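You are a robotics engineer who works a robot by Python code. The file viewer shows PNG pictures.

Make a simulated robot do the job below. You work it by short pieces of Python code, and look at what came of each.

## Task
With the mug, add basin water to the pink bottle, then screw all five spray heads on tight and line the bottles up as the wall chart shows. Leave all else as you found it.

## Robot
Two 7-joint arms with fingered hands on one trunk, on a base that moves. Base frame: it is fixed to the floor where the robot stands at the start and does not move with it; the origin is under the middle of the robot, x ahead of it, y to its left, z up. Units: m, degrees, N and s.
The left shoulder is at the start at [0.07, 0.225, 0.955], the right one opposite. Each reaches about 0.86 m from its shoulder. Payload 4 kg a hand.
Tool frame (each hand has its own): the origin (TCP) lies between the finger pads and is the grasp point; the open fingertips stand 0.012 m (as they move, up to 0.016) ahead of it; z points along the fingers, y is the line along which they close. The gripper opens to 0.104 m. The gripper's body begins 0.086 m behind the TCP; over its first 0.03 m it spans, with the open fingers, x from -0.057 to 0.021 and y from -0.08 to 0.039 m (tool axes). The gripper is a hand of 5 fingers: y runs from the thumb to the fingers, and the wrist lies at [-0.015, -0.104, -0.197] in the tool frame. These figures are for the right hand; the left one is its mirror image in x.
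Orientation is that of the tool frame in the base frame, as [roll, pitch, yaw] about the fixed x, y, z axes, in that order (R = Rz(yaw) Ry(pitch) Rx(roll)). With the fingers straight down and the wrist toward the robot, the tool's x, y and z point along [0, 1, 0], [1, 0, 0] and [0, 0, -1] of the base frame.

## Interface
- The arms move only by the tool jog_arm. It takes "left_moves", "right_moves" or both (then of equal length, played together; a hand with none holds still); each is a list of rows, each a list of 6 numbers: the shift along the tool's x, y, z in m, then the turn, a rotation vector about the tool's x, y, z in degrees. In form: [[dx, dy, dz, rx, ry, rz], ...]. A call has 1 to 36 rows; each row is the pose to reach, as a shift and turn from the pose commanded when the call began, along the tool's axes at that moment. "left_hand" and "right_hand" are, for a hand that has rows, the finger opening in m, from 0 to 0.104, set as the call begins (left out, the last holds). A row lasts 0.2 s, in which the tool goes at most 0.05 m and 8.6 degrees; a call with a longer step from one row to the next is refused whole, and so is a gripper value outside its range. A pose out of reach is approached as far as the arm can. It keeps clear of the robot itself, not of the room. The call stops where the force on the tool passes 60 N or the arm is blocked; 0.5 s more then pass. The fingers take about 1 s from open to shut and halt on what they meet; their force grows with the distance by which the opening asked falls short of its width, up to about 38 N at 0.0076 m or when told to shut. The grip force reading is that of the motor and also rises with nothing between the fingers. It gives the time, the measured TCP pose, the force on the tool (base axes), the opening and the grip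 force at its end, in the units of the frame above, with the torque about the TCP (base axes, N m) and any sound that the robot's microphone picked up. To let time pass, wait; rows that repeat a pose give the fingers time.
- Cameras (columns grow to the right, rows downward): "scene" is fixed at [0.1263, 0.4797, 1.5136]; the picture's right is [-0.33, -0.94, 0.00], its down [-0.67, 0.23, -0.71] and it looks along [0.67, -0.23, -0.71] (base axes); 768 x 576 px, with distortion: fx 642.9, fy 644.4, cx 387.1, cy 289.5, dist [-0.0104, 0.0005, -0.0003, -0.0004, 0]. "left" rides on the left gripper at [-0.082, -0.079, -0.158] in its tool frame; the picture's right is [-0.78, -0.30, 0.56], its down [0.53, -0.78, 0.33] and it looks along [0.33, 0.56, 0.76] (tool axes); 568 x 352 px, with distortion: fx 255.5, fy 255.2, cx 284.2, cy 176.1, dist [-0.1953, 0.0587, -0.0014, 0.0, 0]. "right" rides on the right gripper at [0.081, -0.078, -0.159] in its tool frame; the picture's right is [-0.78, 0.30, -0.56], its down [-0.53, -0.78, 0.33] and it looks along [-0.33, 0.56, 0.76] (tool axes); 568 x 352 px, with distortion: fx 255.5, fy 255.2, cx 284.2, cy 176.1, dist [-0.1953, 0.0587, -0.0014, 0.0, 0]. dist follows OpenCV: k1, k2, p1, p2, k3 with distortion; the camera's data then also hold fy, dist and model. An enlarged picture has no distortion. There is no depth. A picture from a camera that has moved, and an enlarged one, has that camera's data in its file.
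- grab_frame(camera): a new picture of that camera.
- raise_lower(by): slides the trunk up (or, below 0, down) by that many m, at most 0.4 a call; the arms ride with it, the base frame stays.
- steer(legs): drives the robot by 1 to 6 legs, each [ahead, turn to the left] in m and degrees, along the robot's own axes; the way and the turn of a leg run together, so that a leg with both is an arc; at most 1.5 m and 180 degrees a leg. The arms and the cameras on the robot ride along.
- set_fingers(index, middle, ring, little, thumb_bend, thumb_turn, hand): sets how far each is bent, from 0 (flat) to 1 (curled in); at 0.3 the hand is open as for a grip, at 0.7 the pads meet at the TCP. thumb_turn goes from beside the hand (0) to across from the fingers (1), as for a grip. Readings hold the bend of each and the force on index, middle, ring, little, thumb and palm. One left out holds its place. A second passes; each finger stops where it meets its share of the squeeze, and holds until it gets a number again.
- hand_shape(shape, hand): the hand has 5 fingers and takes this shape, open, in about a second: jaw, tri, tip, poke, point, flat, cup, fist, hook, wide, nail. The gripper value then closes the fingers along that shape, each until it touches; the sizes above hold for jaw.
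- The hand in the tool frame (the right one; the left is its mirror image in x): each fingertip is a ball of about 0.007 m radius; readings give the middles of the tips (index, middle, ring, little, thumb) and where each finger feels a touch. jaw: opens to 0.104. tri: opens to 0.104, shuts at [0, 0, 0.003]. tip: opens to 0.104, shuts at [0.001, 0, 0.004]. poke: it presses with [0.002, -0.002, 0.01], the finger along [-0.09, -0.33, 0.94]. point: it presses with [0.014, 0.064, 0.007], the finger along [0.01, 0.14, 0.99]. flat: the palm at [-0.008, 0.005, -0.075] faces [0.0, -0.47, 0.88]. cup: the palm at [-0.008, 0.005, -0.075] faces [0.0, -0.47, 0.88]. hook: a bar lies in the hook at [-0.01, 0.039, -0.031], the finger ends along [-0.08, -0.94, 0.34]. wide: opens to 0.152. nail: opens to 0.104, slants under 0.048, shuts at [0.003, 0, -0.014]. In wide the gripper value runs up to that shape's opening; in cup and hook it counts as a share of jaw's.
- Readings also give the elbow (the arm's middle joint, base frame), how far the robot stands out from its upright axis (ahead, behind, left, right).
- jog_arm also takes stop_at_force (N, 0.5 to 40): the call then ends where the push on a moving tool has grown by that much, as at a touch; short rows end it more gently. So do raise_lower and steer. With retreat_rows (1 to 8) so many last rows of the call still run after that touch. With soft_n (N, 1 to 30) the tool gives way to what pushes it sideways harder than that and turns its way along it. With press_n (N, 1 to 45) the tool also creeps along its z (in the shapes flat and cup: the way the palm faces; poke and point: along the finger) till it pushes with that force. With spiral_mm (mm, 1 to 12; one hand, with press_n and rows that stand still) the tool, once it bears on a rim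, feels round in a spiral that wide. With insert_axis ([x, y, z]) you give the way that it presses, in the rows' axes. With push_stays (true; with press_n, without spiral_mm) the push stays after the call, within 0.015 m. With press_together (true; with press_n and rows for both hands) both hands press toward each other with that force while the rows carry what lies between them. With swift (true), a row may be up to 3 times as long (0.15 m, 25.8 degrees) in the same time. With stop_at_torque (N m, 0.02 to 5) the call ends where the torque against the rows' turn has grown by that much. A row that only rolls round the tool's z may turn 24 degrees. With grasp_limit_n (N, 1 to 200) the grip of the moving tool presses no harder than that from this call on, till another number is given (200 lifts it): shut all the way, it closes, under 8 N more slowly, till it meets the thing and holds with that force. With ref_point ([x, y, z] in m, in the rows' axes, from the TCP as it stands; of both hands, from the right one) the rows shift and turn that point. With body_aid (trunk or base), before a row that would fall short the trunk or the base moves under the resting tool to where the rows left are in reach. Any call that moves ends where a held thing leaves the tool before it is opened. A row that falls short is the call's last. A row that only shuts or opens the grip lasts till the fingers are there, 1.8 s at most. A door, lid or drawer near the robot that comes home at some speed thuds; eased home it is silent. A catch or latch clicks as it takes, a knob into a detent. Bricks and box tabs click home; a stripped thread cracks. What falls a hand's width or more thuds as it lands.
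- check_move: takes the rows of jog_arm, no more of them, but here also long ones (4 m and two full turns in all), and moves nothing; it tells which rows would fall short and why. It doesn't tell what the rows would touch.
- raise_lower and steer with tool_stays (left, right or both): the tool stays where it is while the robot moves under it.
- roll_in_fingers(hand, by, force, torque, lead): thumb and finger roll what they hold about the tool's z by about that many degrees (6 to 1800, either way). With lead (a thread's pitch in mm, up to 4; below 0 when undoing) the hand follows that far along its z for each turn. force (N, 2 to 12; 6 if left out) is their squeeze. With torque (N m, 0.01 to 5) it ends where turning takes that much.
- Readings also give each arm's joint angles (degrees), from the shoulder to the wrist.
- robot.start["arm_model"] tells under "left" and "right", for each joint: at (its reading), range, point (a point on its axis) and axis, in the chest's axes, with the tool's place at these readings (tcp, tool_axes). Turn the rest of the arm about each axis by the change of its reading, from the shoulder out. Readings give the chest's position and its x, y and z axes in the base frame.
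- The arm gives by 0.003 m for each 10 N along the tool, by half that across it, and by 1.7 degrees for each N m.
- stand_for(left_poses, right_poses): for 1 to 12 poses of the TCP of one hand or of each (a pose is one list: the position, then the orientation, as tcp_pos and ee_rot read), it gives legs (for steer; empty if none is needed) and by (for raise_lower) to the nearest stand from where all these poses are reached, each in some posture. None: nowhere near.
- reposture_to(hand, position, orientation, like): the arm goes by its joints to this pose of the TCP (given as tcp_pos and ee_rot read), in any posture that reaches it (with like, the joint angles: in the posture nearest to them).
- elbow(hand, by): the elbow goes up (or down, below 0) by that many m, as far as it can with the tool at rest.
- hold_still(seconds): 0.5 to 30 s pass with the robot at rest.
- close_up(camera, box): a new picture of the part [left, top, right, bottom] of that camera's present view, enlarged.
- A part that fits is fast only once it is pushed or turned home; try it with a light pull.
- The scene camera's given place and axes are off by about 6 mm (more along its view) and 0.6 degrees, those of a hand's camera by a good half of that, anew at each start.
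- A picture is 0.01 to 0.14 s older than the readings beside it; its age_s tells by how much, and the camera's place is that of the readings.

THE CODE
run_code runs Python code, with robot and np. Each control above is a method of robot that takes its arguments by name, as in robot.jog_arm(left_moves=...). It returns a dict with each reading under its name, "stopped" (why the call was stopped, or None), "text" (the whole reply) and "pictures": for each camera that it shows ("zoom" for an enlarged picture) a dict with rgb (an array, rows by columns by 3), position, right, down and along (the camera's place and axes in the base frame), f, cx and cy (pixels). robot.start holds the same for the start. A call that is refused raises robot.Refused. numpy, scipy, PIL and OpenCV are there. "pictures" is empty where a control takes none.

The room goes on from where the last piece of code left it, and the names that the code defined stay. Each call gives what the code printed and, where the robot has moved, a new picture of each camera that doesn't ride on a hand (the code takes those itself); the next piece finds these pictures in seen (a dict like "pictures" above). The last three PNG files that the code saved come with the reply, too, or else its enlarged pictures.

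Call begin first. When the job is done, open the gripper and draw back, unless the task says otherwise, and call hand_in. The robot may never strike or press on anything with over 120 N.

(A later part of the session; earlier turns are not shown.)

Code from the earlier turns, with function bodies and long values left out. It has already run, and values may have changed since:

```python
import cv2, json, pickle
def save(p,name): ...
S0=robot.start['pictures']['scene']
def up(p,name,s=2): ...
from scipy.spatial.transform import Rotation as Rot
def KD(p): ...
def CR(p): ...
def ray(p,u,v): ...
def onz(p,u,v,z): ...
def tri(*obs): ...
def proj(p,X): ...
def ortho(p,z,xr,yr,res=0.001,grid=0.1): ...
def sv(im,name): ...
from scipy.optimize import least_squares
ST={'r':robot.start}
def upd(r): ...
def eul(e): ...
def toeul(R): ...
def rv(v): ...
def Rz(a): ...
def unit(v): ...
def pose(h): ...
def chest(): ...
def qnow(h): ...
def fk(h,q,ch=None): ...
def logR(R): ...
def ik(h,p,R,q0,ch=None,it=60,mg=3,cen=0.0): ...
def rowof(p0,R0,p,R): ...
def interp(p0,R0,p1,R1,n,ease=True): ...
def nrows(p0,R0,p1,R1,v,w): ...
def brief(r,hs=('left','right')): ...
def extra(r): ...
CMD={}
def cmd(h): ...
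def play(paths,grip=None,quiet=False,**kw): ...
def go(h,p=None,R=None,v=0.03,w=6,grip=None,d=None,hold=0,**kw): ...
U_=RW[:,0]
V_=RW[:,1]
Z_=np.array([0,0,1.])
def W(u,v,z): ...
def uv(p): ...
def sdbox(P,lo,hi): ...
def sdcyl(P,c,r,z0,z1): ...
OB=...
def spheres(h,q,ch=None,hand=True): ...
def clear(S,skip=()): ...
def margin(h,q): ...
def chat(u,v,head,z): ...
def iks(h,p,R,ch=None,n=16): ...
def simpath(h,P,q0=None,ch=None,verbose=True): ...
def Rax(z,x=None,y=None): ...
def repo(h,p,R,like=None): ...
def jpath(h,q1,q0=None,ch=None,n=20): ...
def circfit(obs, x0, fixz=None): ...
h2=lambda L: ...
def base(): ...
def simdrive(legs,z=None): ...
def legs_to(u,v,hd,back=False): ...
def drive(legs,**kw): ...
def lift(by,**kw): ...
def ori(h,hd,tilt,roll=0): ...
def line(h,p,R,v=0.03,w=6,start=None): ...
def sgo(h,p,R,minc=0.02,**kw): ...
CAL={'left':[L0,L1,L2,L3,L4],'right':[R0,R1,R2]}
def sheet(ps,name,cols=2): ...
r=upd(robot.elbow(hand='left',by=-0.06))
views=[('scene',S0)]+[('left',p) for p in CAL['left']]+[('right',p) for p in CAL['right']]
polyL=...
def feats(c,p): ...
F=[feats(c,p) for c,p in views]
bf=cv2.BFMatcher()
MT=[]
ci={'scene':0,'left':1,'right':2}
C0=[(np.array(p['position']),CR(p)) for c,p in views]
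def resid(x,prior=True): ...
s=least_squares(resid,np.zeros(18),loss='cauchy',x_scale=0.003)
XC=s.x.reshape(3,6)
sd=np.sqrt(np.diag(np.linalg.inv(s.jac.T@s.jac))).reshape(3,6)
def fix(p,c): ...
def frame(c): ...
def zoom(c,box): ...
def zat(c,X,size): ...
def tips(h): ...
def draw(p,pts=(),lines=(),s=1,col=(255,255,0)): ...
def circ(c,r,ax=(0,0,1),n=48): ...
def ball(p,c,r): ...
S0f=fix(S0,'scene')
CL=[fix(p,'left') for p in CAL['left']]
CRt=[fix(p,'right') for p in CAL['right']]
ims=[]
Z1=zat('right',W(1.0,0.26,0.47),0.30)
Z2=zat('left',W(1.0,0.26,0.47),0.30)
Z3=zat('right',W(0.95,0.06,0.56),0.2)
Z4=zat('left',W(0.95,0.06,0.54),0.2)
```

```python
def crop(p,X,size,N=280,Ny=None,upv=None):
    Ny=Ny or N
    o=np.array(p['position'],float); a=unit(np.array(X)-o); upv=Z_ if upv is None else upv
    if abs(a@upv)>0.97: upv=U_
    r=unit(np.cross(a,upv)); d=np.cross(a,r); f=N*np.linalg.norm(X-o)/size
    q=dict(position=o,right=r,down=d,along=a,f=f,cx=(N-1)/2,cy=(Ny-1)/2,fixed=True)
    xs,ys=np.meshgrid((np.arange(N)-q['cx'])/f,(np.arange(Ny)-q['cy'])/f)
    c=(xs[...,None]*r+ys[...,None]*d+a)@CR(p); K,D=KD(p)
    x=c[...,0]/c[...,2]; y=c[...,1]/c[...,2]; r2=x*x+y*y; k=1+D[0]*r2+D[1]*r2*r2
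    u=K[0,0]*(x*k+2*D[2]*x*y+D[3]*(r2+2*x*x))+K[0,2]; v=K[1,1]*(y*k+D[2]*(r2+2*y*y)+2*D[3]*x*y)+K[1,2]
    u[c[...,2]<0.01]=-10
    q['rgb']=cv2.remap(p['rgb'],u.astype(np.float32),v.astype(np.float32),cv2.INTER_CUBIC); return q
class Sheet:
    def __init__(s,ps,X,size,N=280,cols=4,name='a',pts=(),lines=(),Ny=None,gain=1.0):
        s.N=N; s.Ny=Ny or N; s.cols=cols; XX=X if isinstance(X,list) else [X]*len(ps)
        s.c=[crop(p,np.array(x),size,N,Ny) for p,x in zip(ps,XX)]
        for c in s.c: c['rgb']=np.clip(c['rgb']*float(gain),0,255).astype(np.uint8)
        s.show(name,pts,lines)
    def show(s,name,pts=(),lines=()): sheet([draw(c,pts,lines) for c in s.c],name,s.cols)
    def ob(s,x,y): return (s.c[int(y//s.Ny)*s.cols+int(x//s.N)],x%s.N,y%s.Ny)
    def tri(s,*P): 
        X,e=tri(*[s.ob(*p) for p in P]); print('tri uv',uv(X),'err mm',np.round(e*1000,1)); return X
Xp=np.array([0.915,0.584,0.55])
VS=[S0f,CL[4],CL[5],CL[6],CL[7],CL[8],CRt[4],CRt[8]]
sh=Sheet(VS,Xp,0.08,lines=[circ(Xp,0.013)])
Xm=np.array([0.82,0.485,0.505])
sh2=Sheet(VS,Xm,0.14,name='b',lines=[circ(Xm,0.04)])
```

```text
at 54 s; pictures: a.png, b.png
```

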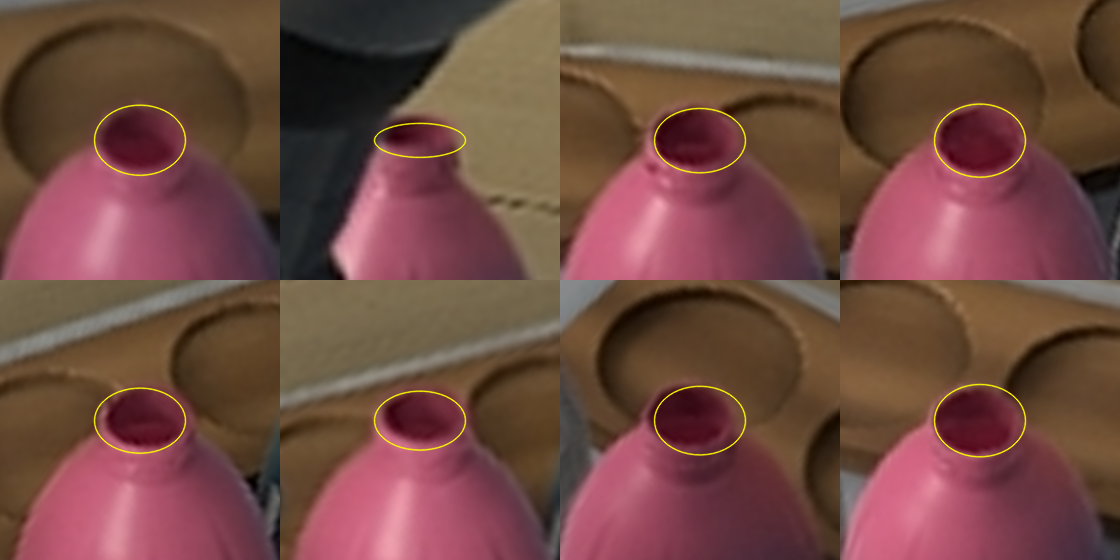

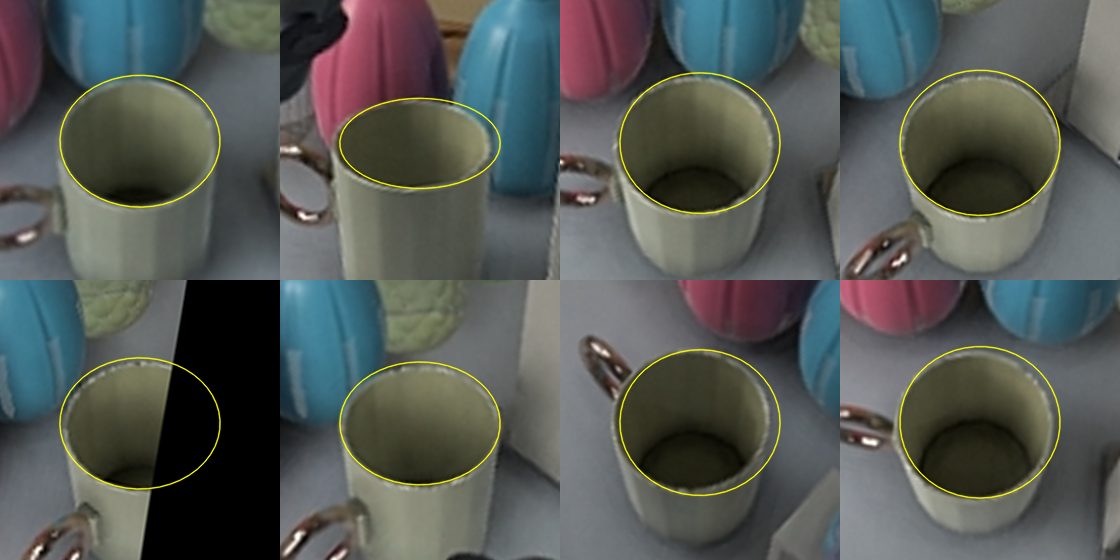

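```python
Xp=sh.tri((139,140),(415,134),(692,135),(979,138),(144,420),(420,417),(689,415),(975,419))
Xm=sh2.tri((138,141),(414,145),(695,144),(981,144),(420,425),(692,421),(974,420))
VS=[S0f,CL[6],CRt[4],CRt[8]]
g=[W(1.045,0.356,0.545),W(1.058,0.176,0.55),W(1.056,0.09,0.582),W(1.07,-0.003,0.545)]
sh=Sheet(VS*4,[x for x in g for _ in range(4)],0.07,N=240,lines=[circ(x,0.013) for x in g])
VS2=[S0f,CL[4],CL[5],CRt[2],CRt[3],CRt[4]]
sh2=Sheet(VS2,W(0.92,-0.03,0.52),0.42,N=560,Ny=400,cols=2,name='b',gain=1.3)
```

```text
tri uv [1.0479 0.2735 0.5534] err mm [0.2 0.9 1.1 0.7 0.9 0.2 0.7 0.4]
tri uv [0.9278 0.2098 0.5043] err mm [1.7 1.6 0.5 0.9 0.4 1.1 1.7]
at 54 s; pictures: a.png, b.png
```

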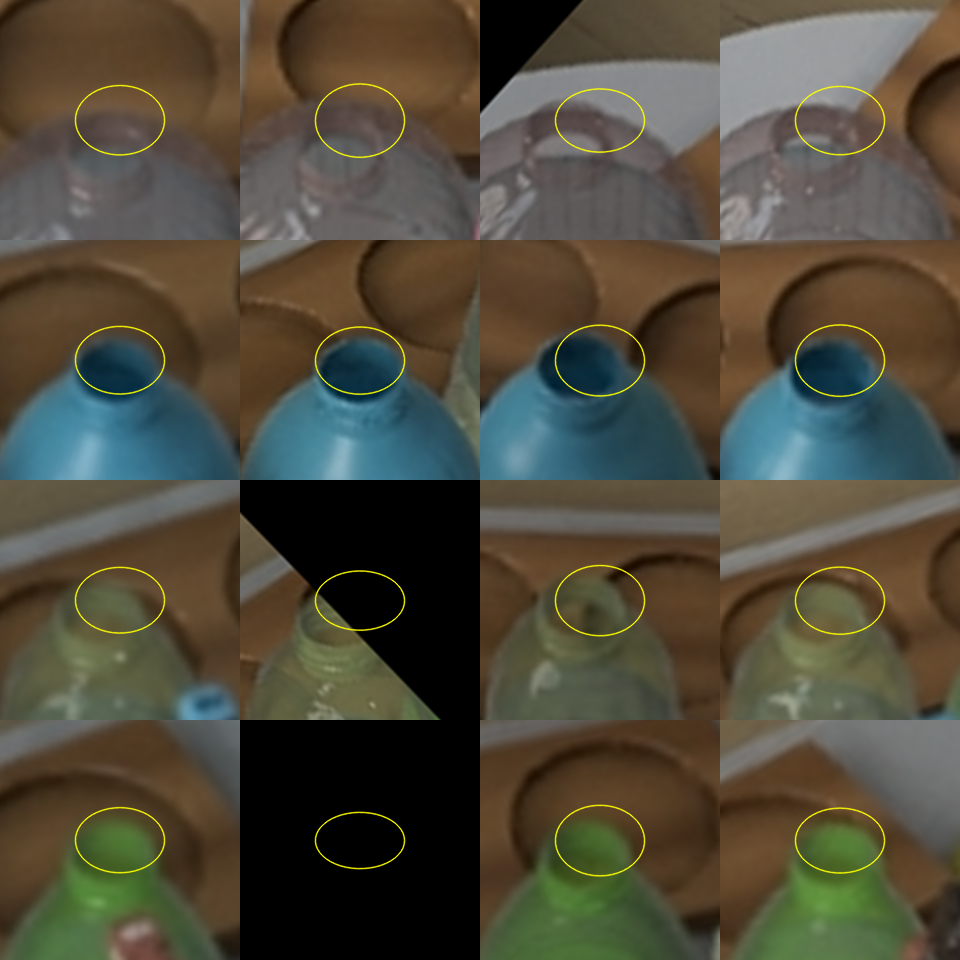

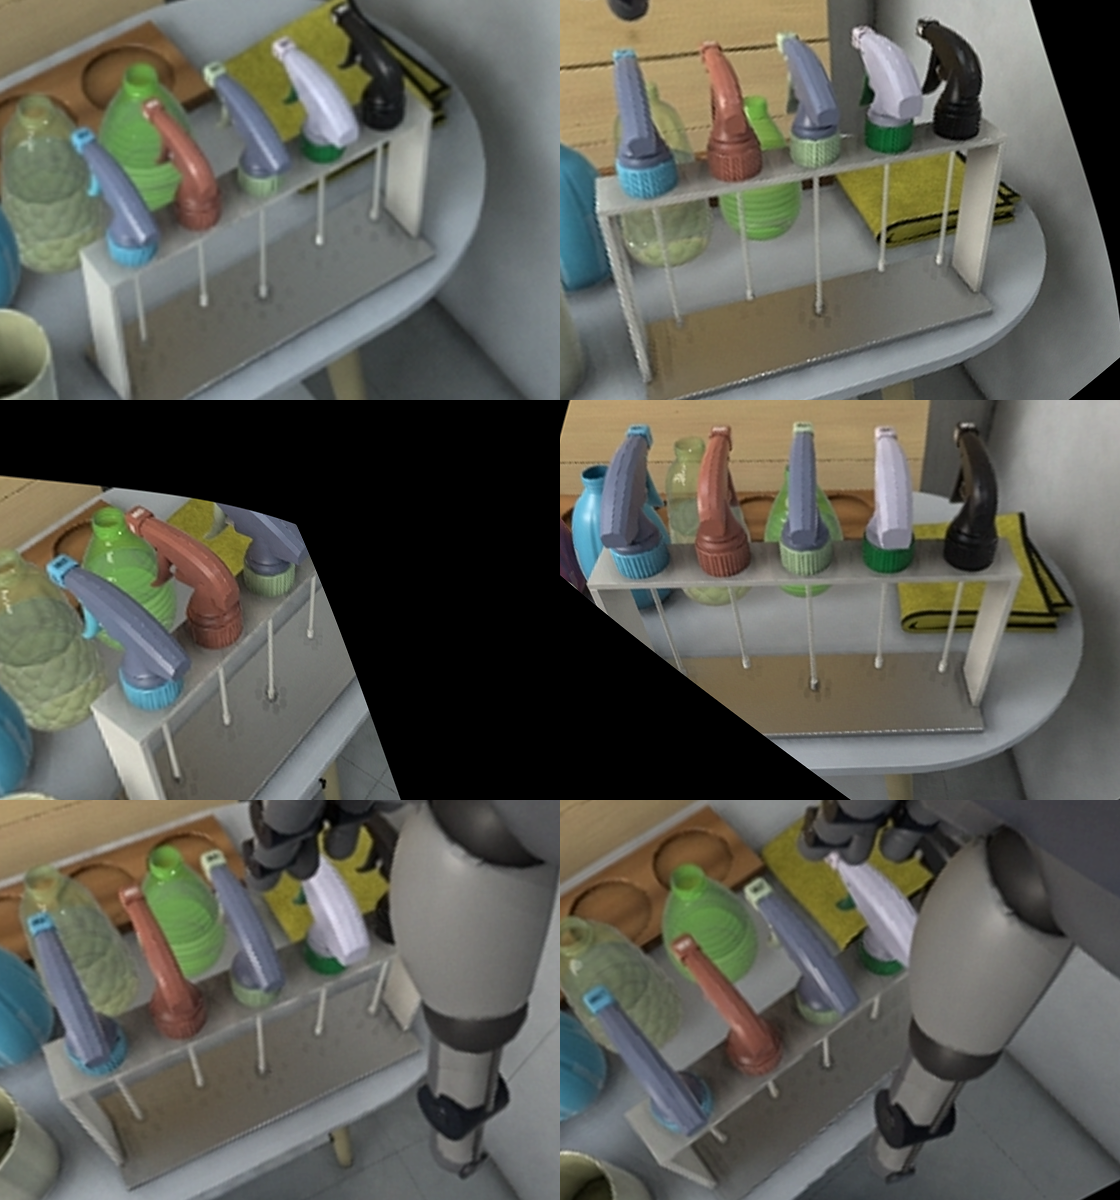

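```python
NK={'pink':Xp}
NK['clear']=sh.tri((106,145),(342,141),(570,134),(814,137))
NK['blue']=sh.tri((117,369),(359,371),(581,367),(831,371))
NK['tall']=sh.tri((101,608),(583,607),(821,609))
NK['green']=sh.tri((113,850),(586,852),(834,850))
print('rack top FL,FR,BL'); a=sh2.tri((106,286),(600,214),(136,744),(586,587),(72,1103)); b=sh2.tri((433,107),(1004,141),(1022,577)); c=sh2.tri((81,252),(596,180),(91,706),(44,1046),(626,1111))
print('base FR'); sh2.tri((435,257),(992,311),(984,729))
print('nozzles'); NZ={}
NZ['blue']=sh2.tri((84,137),(624,54),(61,566),(640,430),(40,922),(598,997))
NZ['clear']=sh2.tri((152,105),(710,45),(137,513),(721,432),(131,892),(683,942))
NZ['tall']=sh2.tri((214,69),(788,37),(804,428),(212,858),(757,888))
NZ['green']=sh2.tri((282,44),(861,30),(884,431))
NZ['pink']=sh2.tri((341,8),(927,22),(966,427))
print('tube ends'); TE={}
TE['blue']=sh2.tri((143,341),(679,323),(179,779),(140,1118))
TE['clear']=sh2.tri((204,306),(751,299),(226,724),(746,667),(199,1086))
TE['tall']=sh2.tri((263,296),(819,313),(272,698),(814,688),(263,1073))
TE['green']=sh2.tri((320,244),(882,271),(311,638),(878,668),(320,1034))
TE['pink']=sh2.tri((374,220),(940,264),(945,671),(372,1011))
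sh=Sheet([S0f,CL[6],CRt[4],CRt[8]],W(1.15,0.16,0.42),0.62,N=560,Ny=300,cols=2,name='a',gain=1.3)
```

```text
tri uv [1.0383 0.3605 0.5414] err mm [0.3 1.1 1.  0.4]
tri uv [1.0521 0.1791 0.5527] err mm [0.7 0.7 0.5 0.3]
tri uv [1.0574 0.095  0.578 ] err mm [0.7 1.  0.3]
tri uv [1.0641 0.0027 0.5489] err mm [0.4 0.3 0.4]
rack top FL,FR,BL
tri uv [0.8918 0.131  0.5636] err mm [3.3 1.2 2.  3.3 5.6]
tri uv [ 0.9051 -0.1578  0.5543] err mm [2.8 0.4 2.6]
tri uv [0.9317 0.1314 0.5638] err mm [1.2 0.9 0.3 1.2 0.3]
base FR
tri uv [ 0.8727 -0.1504  0.4096] err mm [0.4 0.5 0.9]
nozzles
tri uv [0.9686 0.1004 0.6316] err mm [1.1 0.5 1.  0.8 1.4 0.2]
tri uv [0.9669 0.0459 0.6318] err mm [0.7 0.6 0.1 1.2 1.1 0.3]
tri uv [ 0.9709 -0.0086  0.631 ] err mm [0.1 1.5 1.  1.2 0.7]
tri uv [ 0.9624 -0.0611  0.6326] err mm [0.3 0.8 0.8]
tri uv [ 0.969  -0.1172  0.6314] err mm [0.8 1.  1.3]
tube ends
tri uv [0.9107 0.1    0.4464] err mm [2.5 1.  0.3 1.4]
tri uv [0.9108 0.0467 0.4524] err mm [0.9 1.4 0.8 0.8 0.6]
tri uv [ 0.9112 -0.0086  0.4201] err mm [1.2 1.1 0.3 1.1 0.9]
tri uv [ 0.9113 -0.0632  0.4477] err mm [1.  0.8 0.9 1.3 1.2]
tri uv [ 0.9161 -0.1209  0.4347] err mm [1.4 1.  0.1 0.4]
at 54 s; pictures: a.png
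```

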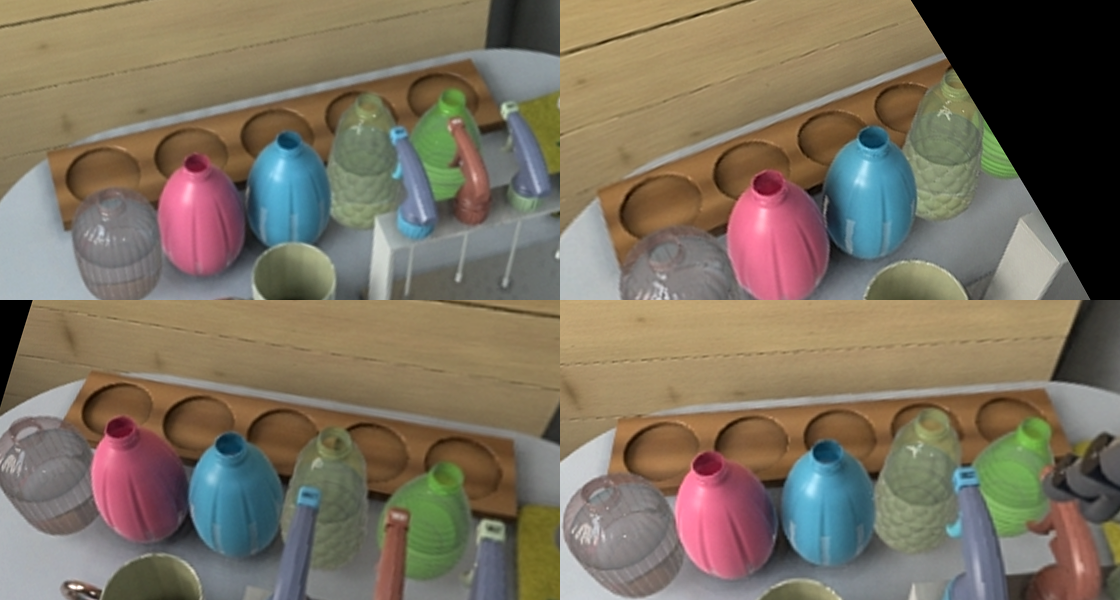

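```python
print('tray corners'); sh.tri((48,152),(598,190),(89,371),(616,418)); sh.tri((472,59),(516,439),(1044,388))
print('slots'); SL=[sh.tri((104,174),(660,204),(117,407),(661,449)), sh.tri((191,154),(752,170),(199,421),(752,442)), sh.tri((277,134),(835,137),(283,434),(841,436)), None, sh.tri((444,97),(464,464),(1012,423))]
Z1c=crop(Z1,W(0.93,0.26,0.46),0.12); 
ims=[ortho(p,0.405,(0.65,1.25),(0.05,0.85),0.0015,0.05) for p in (S0f,CL[6],CRt[4],CRt[8])]
sheet(ims,'a')
```

```text
tray corners
tri uv [1.2056 0.4073 0.433 ] err mm [0.5 0.5 0.7 0.7]
tri uv [ 1.2252 -0.0976  0.4155] err mm [0.7 0.9 0.7]
slots
tri uv [1.1629 0.3549 0.4277] err mm [1.1 1.6 0.2 0.8]
tri uv [1.165  0.2568 0.4253] err mm [1.1 1.4 0.5 0.9]
tri uv [1.1635 0.1586 0.4289] err mm [1.3 1.6 1.6 1.9]
tri uv [ 1.1661 -0.038   0.4286] err mm [1.2 1.8 2.1]
at 54 s; pictures: a.png
```

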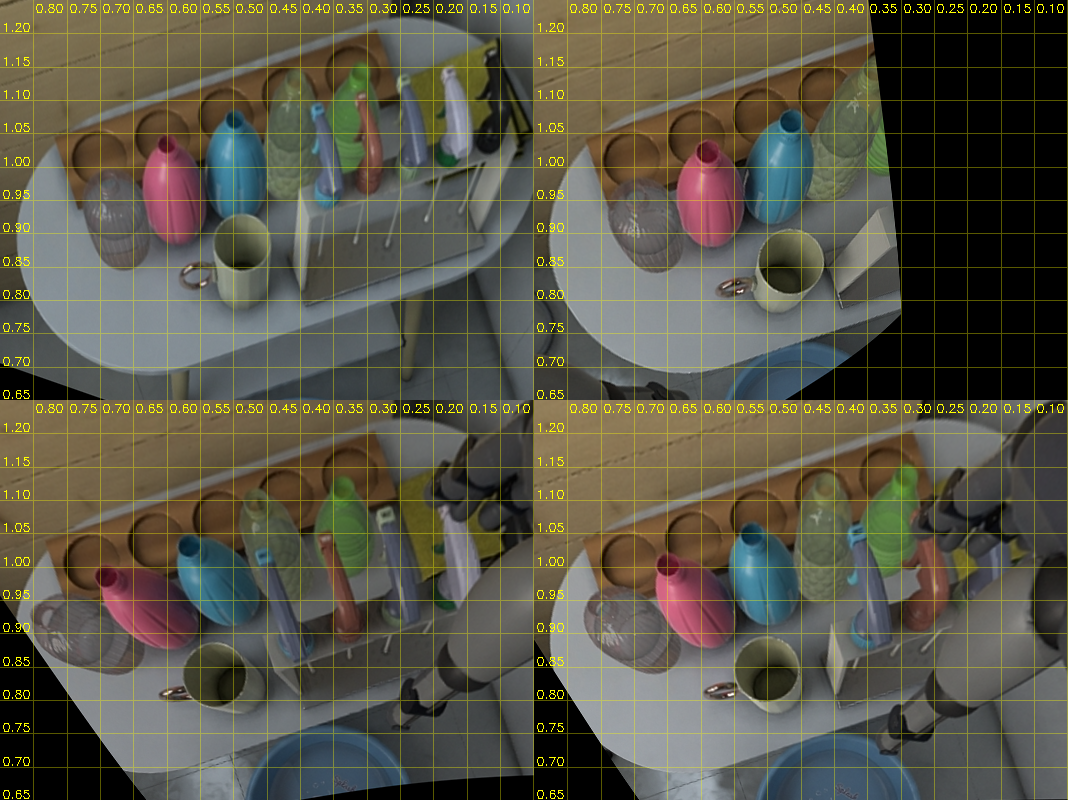

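```python
ZT=0.405
OB['table']=('b',[0.85,-0.29,0.0],[1.26,0.53,ZT]); OB['stuff']=('b',[0.88,-0.17,0.39],[1.12,0.41,0.635])
SL=[W(1.164,0.355-0.0983*i,0.428) for i in range(5)]
p=W(0.76,0.08,0.82); xx=unit(S0f['position']-p); zz=unit(np.cross(xx,Z_)); 
if zz@V_<0: zz=-zz
Rv=Rax(zz,x=xx); print(uv(zz))
r=sgo('right',p,Rv,minc=0.04); brief(r,('right',))
def shape(s,h): r=upd(robot.hand_shape(shape=s,hand=h)); return r
def grip(h,w,n=1,**kw): 
    p,R=cmd(h); return play({h:[(p,R)]*n},grip={h:w},quiet=True,**kw)
def handpic(h,size=0.26,N=380):
    p,R=pose(h); c0=p+R@np.array([0,-0.01,-0.06]); z=zat('scene',c0,size*1.5); c=crop(z,c0,size,N,upv=-R[:,2])
    L=[np.array([p+R@[0,y,-0.16],p+R@[0,y,0.03]]) for y in np.arange(-0.1,0.101,0.02)]+[np.array([p+R@[0,-0.1,zz],p+R@[0,0.1,zz]]) for zz in np.arange(-0.16,0.021,0.02)]
    c['rgb']=np.clip(c['rgb']*1.4,0,255).astype(np.uint8)
    im=cv2.addWeighted(draw(c,[],L),0.3,c['rgb'],0.7,0); c['rgb']=im
    return draw(c,[p]+list(tips(h)),col=(255,0,0))
ims=[]
for s,ws in (('jaw',(0.104,0.078,0.04)),('tri',(0.05,0.03)),('tip',(0.03,))):
    shape(s,'right')
    for w in ws:
        r=grip('right',w,3); ims.append(handpic('right')); print(s,w,r['right_gripper_width'],r['right_bend'],r['right_fingertips'])
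sheet(ims,'a',3)
```

```text
[0.5615 0.8275 0.    ]
t=58.7 stop=None
 r p=[0.6978, 0.3113, 0.8217] e=[90.0, -49.4, 163.9] F=[-0.1, -0.1, 0.0] M=[0.01, 0.01, -0.06] w=0.1038 g=0.0 q=[6, 11, -15, 98, -25, 16, 96]
jaw 0.104 0.1038 [0.3, 0.3, 0.3, 0.3, 0.3, 0.97] [[0.0064, 0.0572, 0.0039], [-0.0105, 0.0588, 0.0047], [-0.0285, 0.0588, -0.0002], [-0.043, 0.0571, -0.0188], [0.0005, -0.0589, 0.0021]]
jaw 0.078 0.0763 [0.4, 0.4, 0.4, 0.4, 0.41, 0.99] [[0.0054, 0.0457, 0.0039], [-0.0115, 0.0453, 0.0039], [-0.0265, 0.048, -0.0001], [-0.0428, 0.0465, -0.0143], [-0.0001, -0.0466, 0.0032]]
jaw 0.04 0.0376 [0.55, 0.55, 0.55, 0.55, 0.56, 1.0] [[0.0061, 0.0272, 0.0035], [-0.0112, 0.0263, 0.003], [-0.0281, 0.0285, -0.0005], [-0.0413, 0.03, -0.0115], [-0.0005, -0.0273, 0.0024]]
tri 0.05 0.0492 [0.51, 0.51, 0.95, 0.96, 0.5, 1.0] [[0.0074, 0.031, 0.0043], [-0.0091, 0.0325, 0.0042], [-0.0245, -0.0075, -0.0549], [-0.0376, -0.0084, -0.0611], [0.0001, -0.0329, 0.0028]]
tri 0.03 0.027 [0.58, 0.59, 0.95, 0.96, 0.59, 1.0] [[0.0092, 0.0221, 0.0041], [-0.0076, 0.0208, 0.0045], [-0.0242, -0.0064, -0.0561], [-0.0371, -0.0085, -0.0621], [0.0002, -0.0221, 0.0028]]
tip 0.03 0.0282 [0.58, 0.93, 0.95, 0.96, 0.59, 1.0] [[0.0001, 0.0225, 0.005], [-0.0089, -0.0048, -0.0473], [-0.0246, -0.0075, -0.0546], [-0.0357, -0.0077, -0.0622], [-0.0004, -0.0228, 0.0024]]
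at 71 s; pictures: scene, a.png
```

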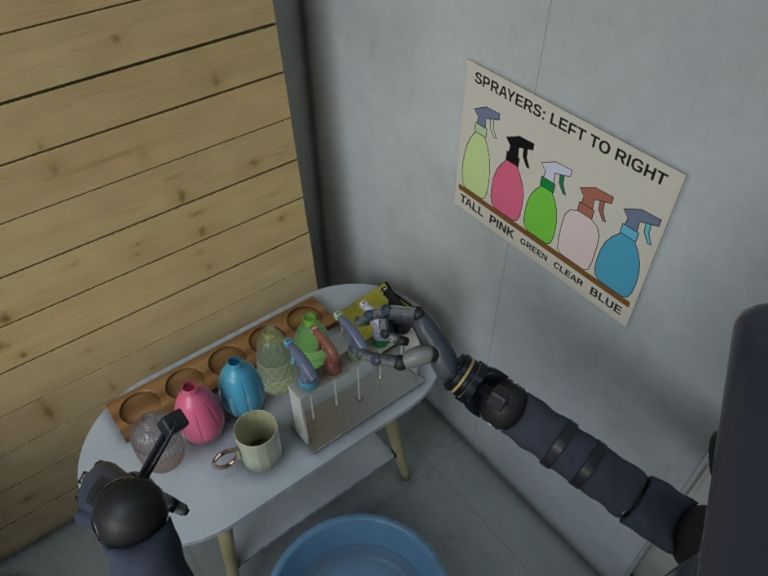

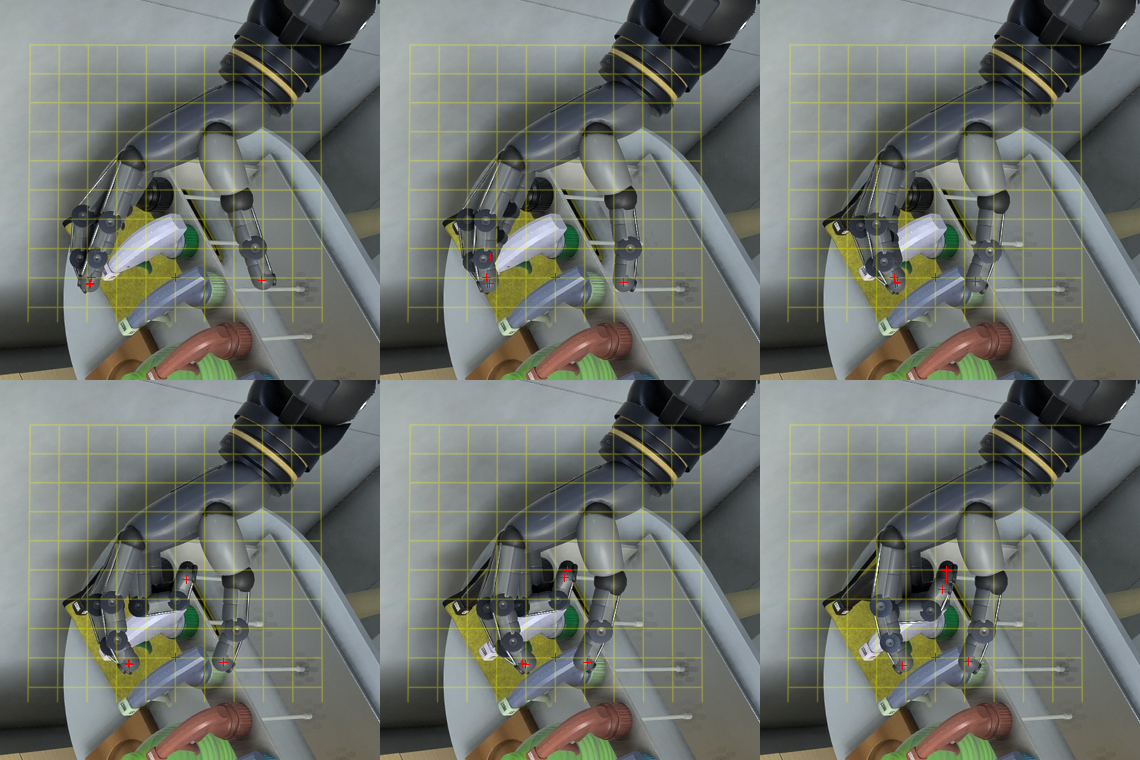

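```python
shape('jaw','right'); grip('right',0.104,3)
sh=Sheet([S0f,CL[4],Z1,Z2],W(0.94,0.265,0.455),0.12,name='a',gain=1.3)
def prof_lines(p,c,prof):
    # silhouette rings
    return [circ([c[0],c[1],ZT+z],r) for z,r in prof]
prof=[(0.0,0.03),(0.02,0.039),(0.05,0.044),(0.08,0.041),(0.11,0.031),(0.132,0.015),(0.148,0.0125)]
sh2=Sheet([CL[2],CL[3],CL[8],CRt[4]],np.r_[NK['pink'][:2],0.48],0.18,name='b',lines=prof_lines(None,NK['pink'],prof),gain=1.3)
```

```text
at 72 s; pictures: scene, a.png, b.png
```

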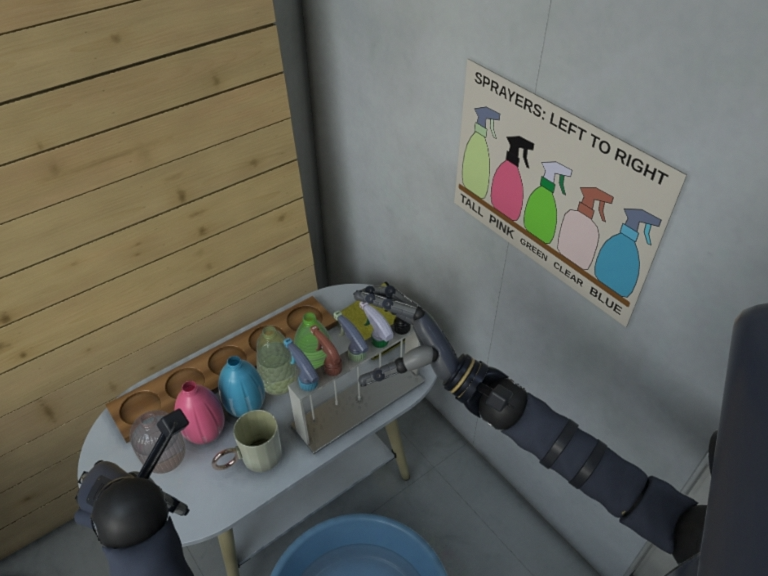

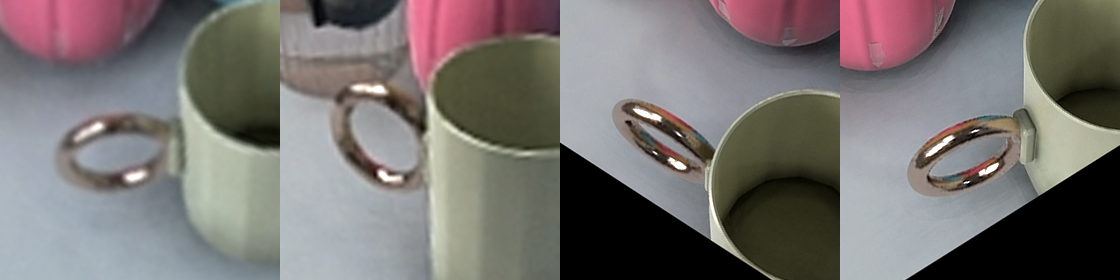

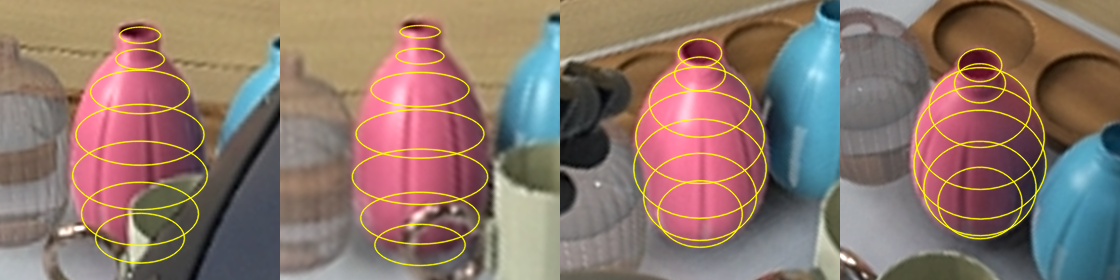

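```python
XH=sh.tri((116,152),(381,137),(664,141),(968,156)); dh=uv(XH-Xm); print('handle dir',np.degrees(np.arctan2(dh[1],dh[0])),np.hypot(*dh[:2]))
MUG0=(Xm.copy(),XH.copy())
c,e=circfit([(CRt[1],h2([(293,490),(378,404),(463,490),(378,577)])),(CRt[0],h2([(29,425),(150,327),(258,420),(140,518)])),(CL[0],h2([(666,360),(820,222),(954,345),(800,490)])),(CL[1],h2([(815,430),(935,310),(1106,445),(965,559)]))],[0.58,0.37,0.12,0.19])
print('basin rim',c,uv(c[:3]),e); BC=c
c,e=circfit([(CL[0],h2([(706,370),(815,268),(921,365)])),(CL[1],h2([(846,440),(935,347),(1054,445),(955,535)]))],[0.58,0.37,0.05,0.15])
print('water',c,uv(c[:3]),e)
sh=Sheet([CL[0],CL[1],CL[5],CRt[0],CRt[3],CRt[7]],np.r_[BC[:2],0.06],0.48,N=370,cols=3,name='a',gain=1.4,lines=[circ(BC[:3],BC[3]),circ(np.r_[BC[:2],c[2]],c[3])])
```

```text
tri uv [0.9308 0.2766 0.4612] err mm [1.2 2.7 0.5 2.6]
handle dir 87.45899842789588 0.06684106099816142
basin rim [0.5899 0.3741 0.129  0.1946] [0.6766 0.1735 0.129 ] 0.002729553086515152
water [0.5892 0.3714 0.0542 0.1571] [0.6751 0.1711 0.0542] 0.0026735224276423497
at 72 s; pictures: a.png
```

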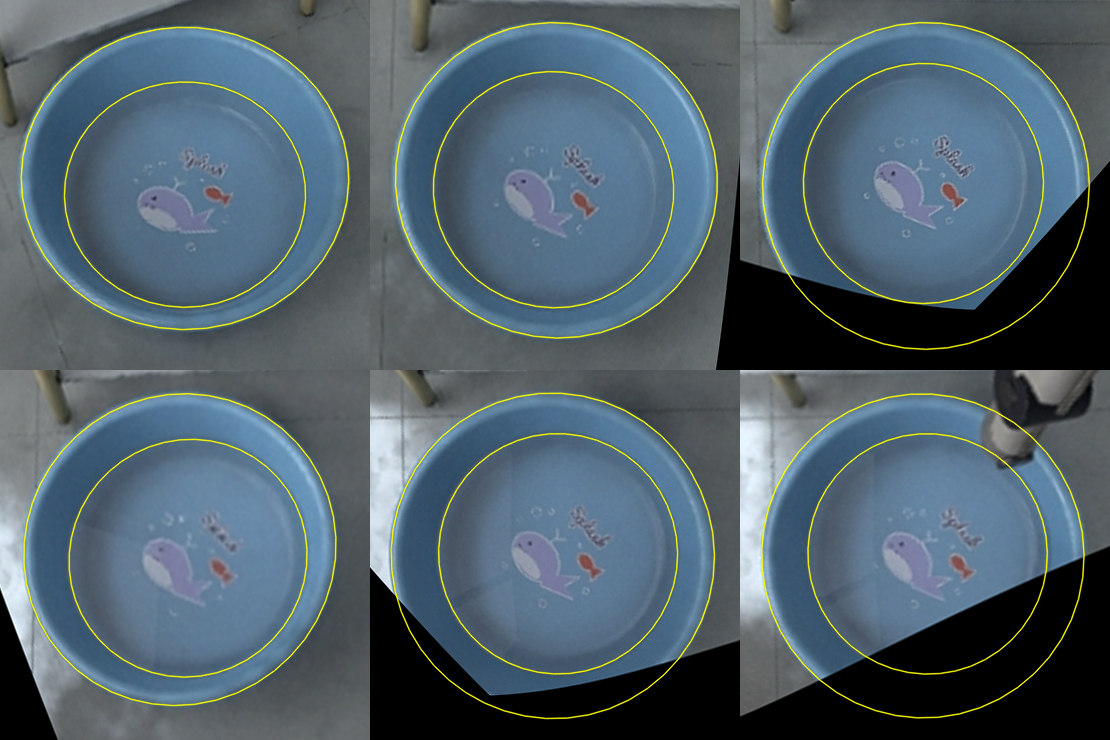

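```python
OB['basin']=('c',(0.676,0.172),0.196,0,0.132)
def status(hs=('left','right')):
    for h in hs:
        p,R=pose(h); r=ST['r']; print(h[0],'uv',uv(p),'q',qnow(h).round().astype(int).tolist(),'clr',clear(spheres(h,qnow(h)),skip=('stuff','table','basin')),'F',uv(r[h+'_force']).round(1),'M',uv(r[h+'_moment']).round(2),'w',r[h+'_gripper_width'],'g',r[h+'_finger_force'])
def simstay(u,v,hd,z,n=8):
    b=base(); ok=True
    for h in ('left','right'):
        q=qnow(h); p,R=pose(h); w=(9,); me=0
        for s in np.linspace(0,1,n):
            ch=chat(*(b+(np.array([u,v,hd,z])-b)*s)); q,e=ik(h,p,R,q,ch); me=max(me,e); w=min(w,clear(spheres(h,q,ch),skip=('stuff','table','basin')))
        print(' stay',h,'err %.4f'%me,w,q.round()); ok=ok and me<0.002 and w[0]>0.03
    return ok
sgo('right',W(0.74,0.02,0.80),ori('right',40,10))
sgo('left',W(0.82,0.33,0.76),ori('left',-80,90))
status()
if simstay(0.171,0.16,0,0.82): lift(0.82-base()[3],tool_stays='both')
status()
```

```text
short left None 0.0040315468720693295 left joints allow a turn about the tool's z of: [120.0, -110.0]
l uv [0.8212 0.3271 0.7625] q [43, 13, -24, 90, 8, -94, 32] clr (0.149, 'shelftop', 6) F [-0.2 -0.8 -0.1] M [0.02 0.03 0.01] w 0.1036 g 0.1
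r uv [0.7393 0.0209 0.7993] q [-1, 11, -16, 121, -18, -39, 111] clr (0.193, 'wall', 6) F [ 0.5  0.5 -0.4] M [0.01 0.04 0.01] w 0.1039 g 0.1
 stay left err 0.0000 (0.15, 'shelftop', 6) [  71.   14.  -28.   85.   22. -112.   34.]
 stay right err 0.0000 (0.148, 'wall', 6) [ 29.  11. -15. 135.  -3. -80. 102.]
lift None  base [ 0.1692  0.1593 -0.5181  0.8222]
l uv [0.8217 0.327  0.7627] q [68, 9, -21, 86, 14, -114, 28] clr (0.182, 'shelftop', 5) F [-0.3  0.5  0.8] M [ 0.01 -0.   -0.02] w 0.1036 g 0.1
r uv [0.7411 0.0196 0.8024] q [29, 11, -15, 134, -3, -80, 102] clr (0.152, 'wall', 6) F [0.1 0.2 0.6] M [ 0.02 -0.01  0.  ] w 0.1039 g 0.1
at 80 s; pictures: scene
```

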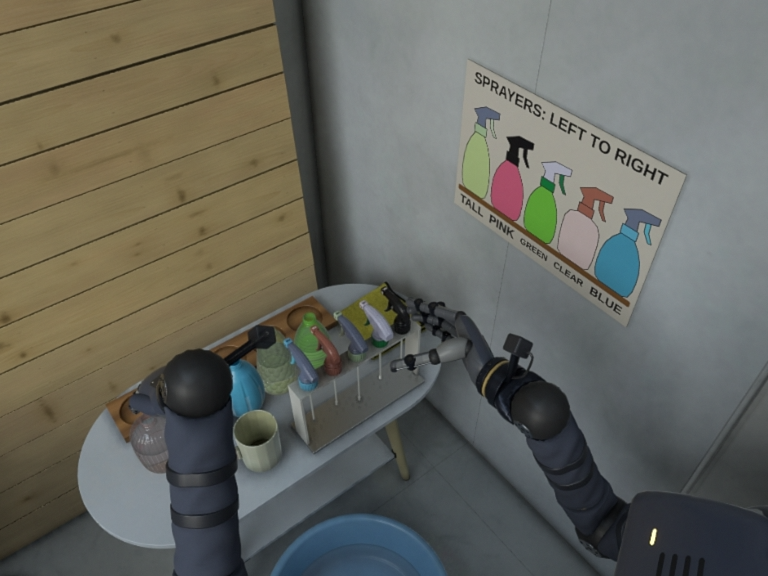

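```python
def settle(h,p,R,tol=0.0008,n=2):
    for i in range(n):
        p1,R1=pose(h)
        if np.linalg.norm(p1-p)<tol and np.degrees(np.linalg.norm(logR(R1@R.T)))<0.4: break
        CMD.pop(h,None); r=play({h:[(p,R)]},quiet=True)
        if r['stopped']: print('settle stop',r['stopped']); break
    CMD[h]=(np.array(p),R)
SOFT=('stuff','table','basin')
def mv(h,p=None,R=None,d=None,minc=0.025,skip=SOFT,fine=True,v=0.03,w=6,**kw):
    p0,R0=cmd(h); p=p0 if p is None else np.array(p,float); R=R0 if R is None else R
    if d is not None: p=p+np.array(d,float)
    q=qnow(h); me=0; wc=(9,)
    for pp,RR in line(h,p,R):
        q,e=ik(h,pp,RR,q,mg=1); me=max(me,e); wc=min(wc,clear(spheres(h,q),skip))
    if me>0.003 or wc[0]<minc: raise RuntimeError('not moved %s err %.4f %s q %s'%(h,me,wc,q.round()))
    r=go(h,p,R,quiet=True,v=v,w=w,**kw)
    if r['stopped']:
        if 'stop_at_force' in kw or 'stop_at_torque' in kw: print('stopped:',r['stopped']); return r
        raise RuntimeError('stopped '+str(r['stopped'])+extra(r))
    ex=' | '.join(s for s in extra(r).split(' | ') if s and 'joints allow' not in s)
    if ex: print('>>',ex)
    if np.linalg.norm(pose(h)[0]-p)>0.012: raise RuntimeError('fell short '+str(uv(pose(h)[0])))
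    if fine: settle(h,p,R)
    return ST['r']
LG=[[0.022,0],[0,-10]]; simdrive(LG); drive(LG)
Rm=ori('left',-90,90); pm=np.r_[Xm[:2],0.488]
mv('left',pm+[0,0,0.07],Rm); status()
a=frame('left'); up(a,'l')
```

```text
end [  0.191   0.159 -10.518] {'left': (0.069, 'stuff', 19), 'right': (0.115, 'wall', 6), 'b': (0.019, 'basin', 0)}
drive None  base [  0.1912   0.1594 -10.6462   0.8226]
l uv [0.9266 0.2109 0.5584] q [54, 14, -31, 71, 15, -83, 33] clr (0.219, 'shelf', 3) F [ 0.2 -0.7 -0.8] M [0.01 0.05 0.02] w 0.1036 g 0.0
r uv [ 0.7268 -0.0775  0.8011] q [29, 11, -15, 134, -3, -80, 102] clr (0.115, 'wall', 6) F [-0.2  0.5 -0.2] M [0.04 0.01 0.  ] w 0.1039 g 0.1
at 85 s; pictures: scene, l.png
```

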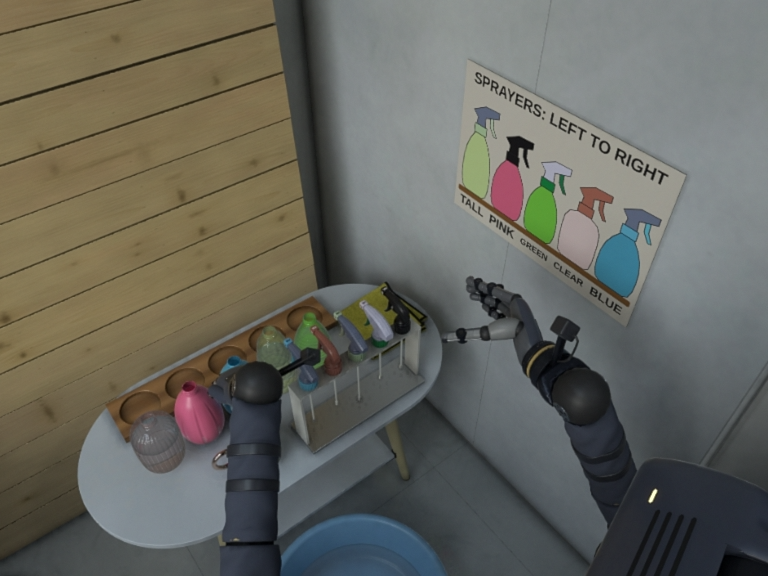

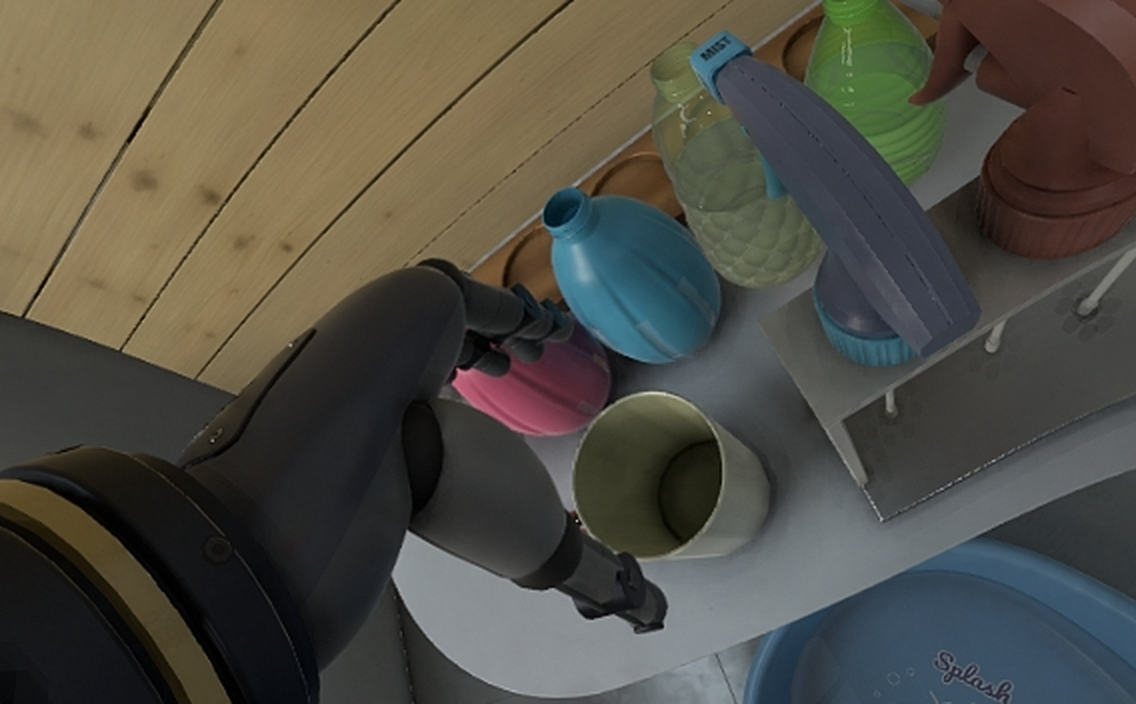

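```python
HB1=zat('left',W(0.92,0.10,0.595),0.15); HB2=zat('left',W(0.92,0.047,0.595),0.15); HBa=a
print(proj(a,circ(Xm,0.039,n=5))*2)
Rm=ori('left',-105,90); pm=np.r_[Xm[:2],0.488]-Rm[:,0]*0.004
mv('left',pm+[0,0,0.05],Rm)
r=mv('left',pm,Rm,stop_at_force=4); status(('left',))
def weigh(h,s=3):
    r=upd(robot.hold_still(seconds=s)); return np.array(r[h+'_force']),np.array(r[h+'_moment'])
def fing(h):
    r=ST['r']; print(h[0],'w',r[h+'_gripper_width'],'g',r[h+'_finger_force'],'ff',r[h+'_finger forces'],'bend',r[h+'_bend'],'tips',r[h+'_fingertips'],'F',uv(r[h+'_force']).round(1),extra(r))
if not r['stopped']:
    print(weigh('left'))
    r=grip('left',0.0,2,grasp_limit_n=18); fing('left')
b=frame('left'); sheet([HB1,HB2,draw(b,[],[circ(Xm,0.039)])],'l')
```

```text
[[573.5925 481.2274]
 [650.7908 554.7775]
 [724.1963 454.3017]
 [636.4735 391.4512]
 [573.5925 481.2274]]
l uv [0.9267 0.206  0.4904] q [48, 15, -31, 67, 23, -69, 18] clr (0.213, 'shelf', 3) F [-0.2 -0.3  0. ] M [ 0.   -0.03  0.04] w 0.1036 g 0.1
(array([-0.5,  0.8,  0. ]), array([-0.02,  0.  ,  0.02]))
l w 0.0671 g 17.7 ff [9.1, 5.6, 2.1, 0.1, 16.7, 0.1] bend [0.43, 0.42, 0.46, 0.47, 0.46, 0.99] tips [[-0.0062, 0.0416, 0.0044], [0.0107, 0.0434, 0.0041], [0.0274, 0.0394, -0.0003], [0.0429, 0.039, -0.0117], [-0.0015, -0.0413, 0.0034]] F [-0.6  0.2 -0.2] left_mean force: [-0.03, -0.24, -0.04] | left_touch: [[-0.0049, 0.0378, 0.0043], [0.01, 0.0389, 0.0044], [0.0248, 0.035, -0.0004], -, [-0.0001, -0.0356, 0.0031]] | right_mean force: [-0.1, -0.12, 0.18] | left joints allow a turn about the tool's z of: [60.0, -80.0]
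Traceback (most recent call last):
  File "code27", line 14, in <module>
    b=frame('left'); sheet([HB1,HB2,draw(b,[],[circ(Xm,0.039)])],'l')
                     ~~~~~^^^^^^^^^^^^^^^^^^^^^^^^^^^^^^^^^^^^^^^^^^^
  File "code14", line 22, in sheet
    sv(np.vstack([np.hstack(ims[i:i+cols]) for i in range(0,len(ims),cols)]),name)
                  ~~~~~~~~~^^^^^^^^^^^^^^^
ValueError: all the input array dimensions except for the concatenation axis must match exactly, but along dimension 0, the array at index 0 has size 352 and the array at index 1 has size 351
at 95 s; pictures: scene, 103_zoom.png, 105_zoom.png
```

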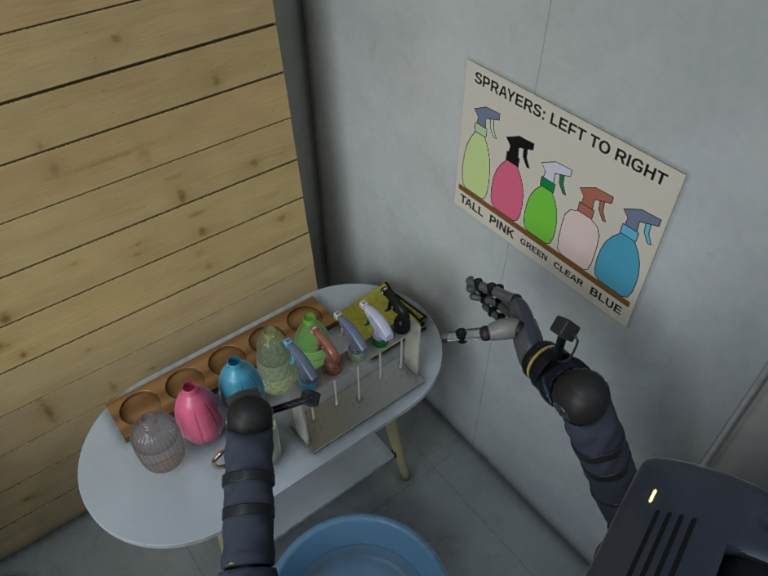

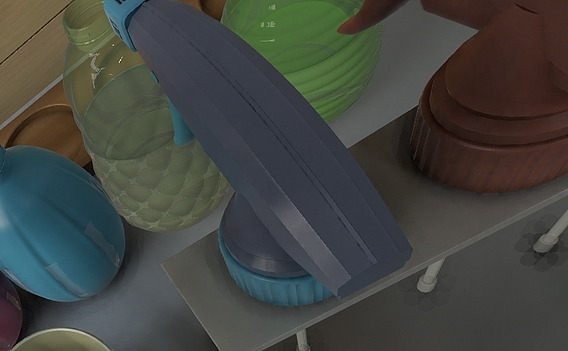

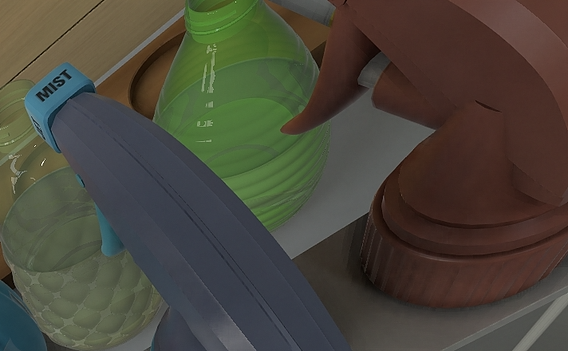

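```python
def sheet(ps,name,cols=2):
    ims=[p['rgb'] if isinstance(p,dict) else p for p in ps]
    H=max(i.shape[0] for i in ims); Wd=max(i.shape[1] for i in ims)
    ims=[np.pad(i,((0,H-i.shape[0]),(0,Wd-i.shape[1]),(0,0))) for i in ims]
    cols=min(cols,len(ims))
    while len(ims)%cols: ims.append(np.zeros_like(ims[0]))
    sv(np.vstack([np.hstack(ims[i:i+cols]) for i in range(0,len(ims),cols)]),name)
def weigh(h,s=3):
    r=upd(robot.hold_still(seconds=s)); return np.array(r.get(h+'_mean force',r[h+'_force']))
CMD.clear(); p0,R0_=pose('left')
mv('left',d=[0,0,0.012],v=0.006,fine=False); print('weight',weigh('left',4)); fing('left')
dM=W(-0.008,0.062,0)
mv('left',d=dM,v=0.015,fine=False)
r=mv('left',d=[0,0,-0.018],v=0.002,stop_at_force=2.5); status(('left',)); print(weigh('left',1))
grip('left',0.104,4); mv('left',d=[0,0,0.06],fine=False)
b=frame('left'); Xm1=Xm+dM
sheet([draw(b,[XH+dM],[circ(Xm1,0.039)],s=2)],'l')
```

```text
>> left_touch: [[-0.0055, 0.037, 0.0037], [0.0105, 0.0389, 0.0041], [0.0246, 0.0349, -0.0004], -, [0.0008, -0.0362, 0.0028]]
weight [ 0.06 -0.04 -0.81]
l w 0.0668 g 18.3 ff [9.7, 5.5, 2.9, 0.1, 18.0, 0.0] bend [0.44, 0.42, 0.46, 0.48, 0.46, 0.99] tips [[-0.0053, 0.041, 0.0041], [0.0111, 0.0431, 0.0045], [0.0263, 0.0386, -0.0009], [0.043, 0.0393, -0.012], [0.0005, -0.041, 0.0028]] F [-0.5  0.9  0.3] left_mean force: [0.06, -0.04, -0.81] | left_touch: [[-0.0048, 0.0372, 0.0041], [0.0095, 0.0384, 0.0037], [0.025, 0.0346, -0.0007], -, [0.0007, -0.0368, 0.0034]] | right_mean force: [-0.08, 0.13, -0.13]
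>> left_touch: [[-0.0058, 0.0364, 0.0033], [0.0096, 0.0385, 0.0043], [0.0242, 0.0356, 0.0], -, [0.0009, -0.0373, 0.0034]]
stopped: stopped in row 11 (left hand): the force on the tool changed by as much as was asked; the commanded pose now lies on the row's line, as far along as the tool got
l uv [0.9161 0.2681 0.4886] q [44, 23, -27, 73, 27, -70, 14] clr (0.182, 'shelf', 5) F [-0.3  0.3  1.4] M [ 0.01 -0.03 -0.01] w 0.0673 g 18.0
[-0.22  0.71  0.76]
at 112 s; pictures: scene, l.png
```

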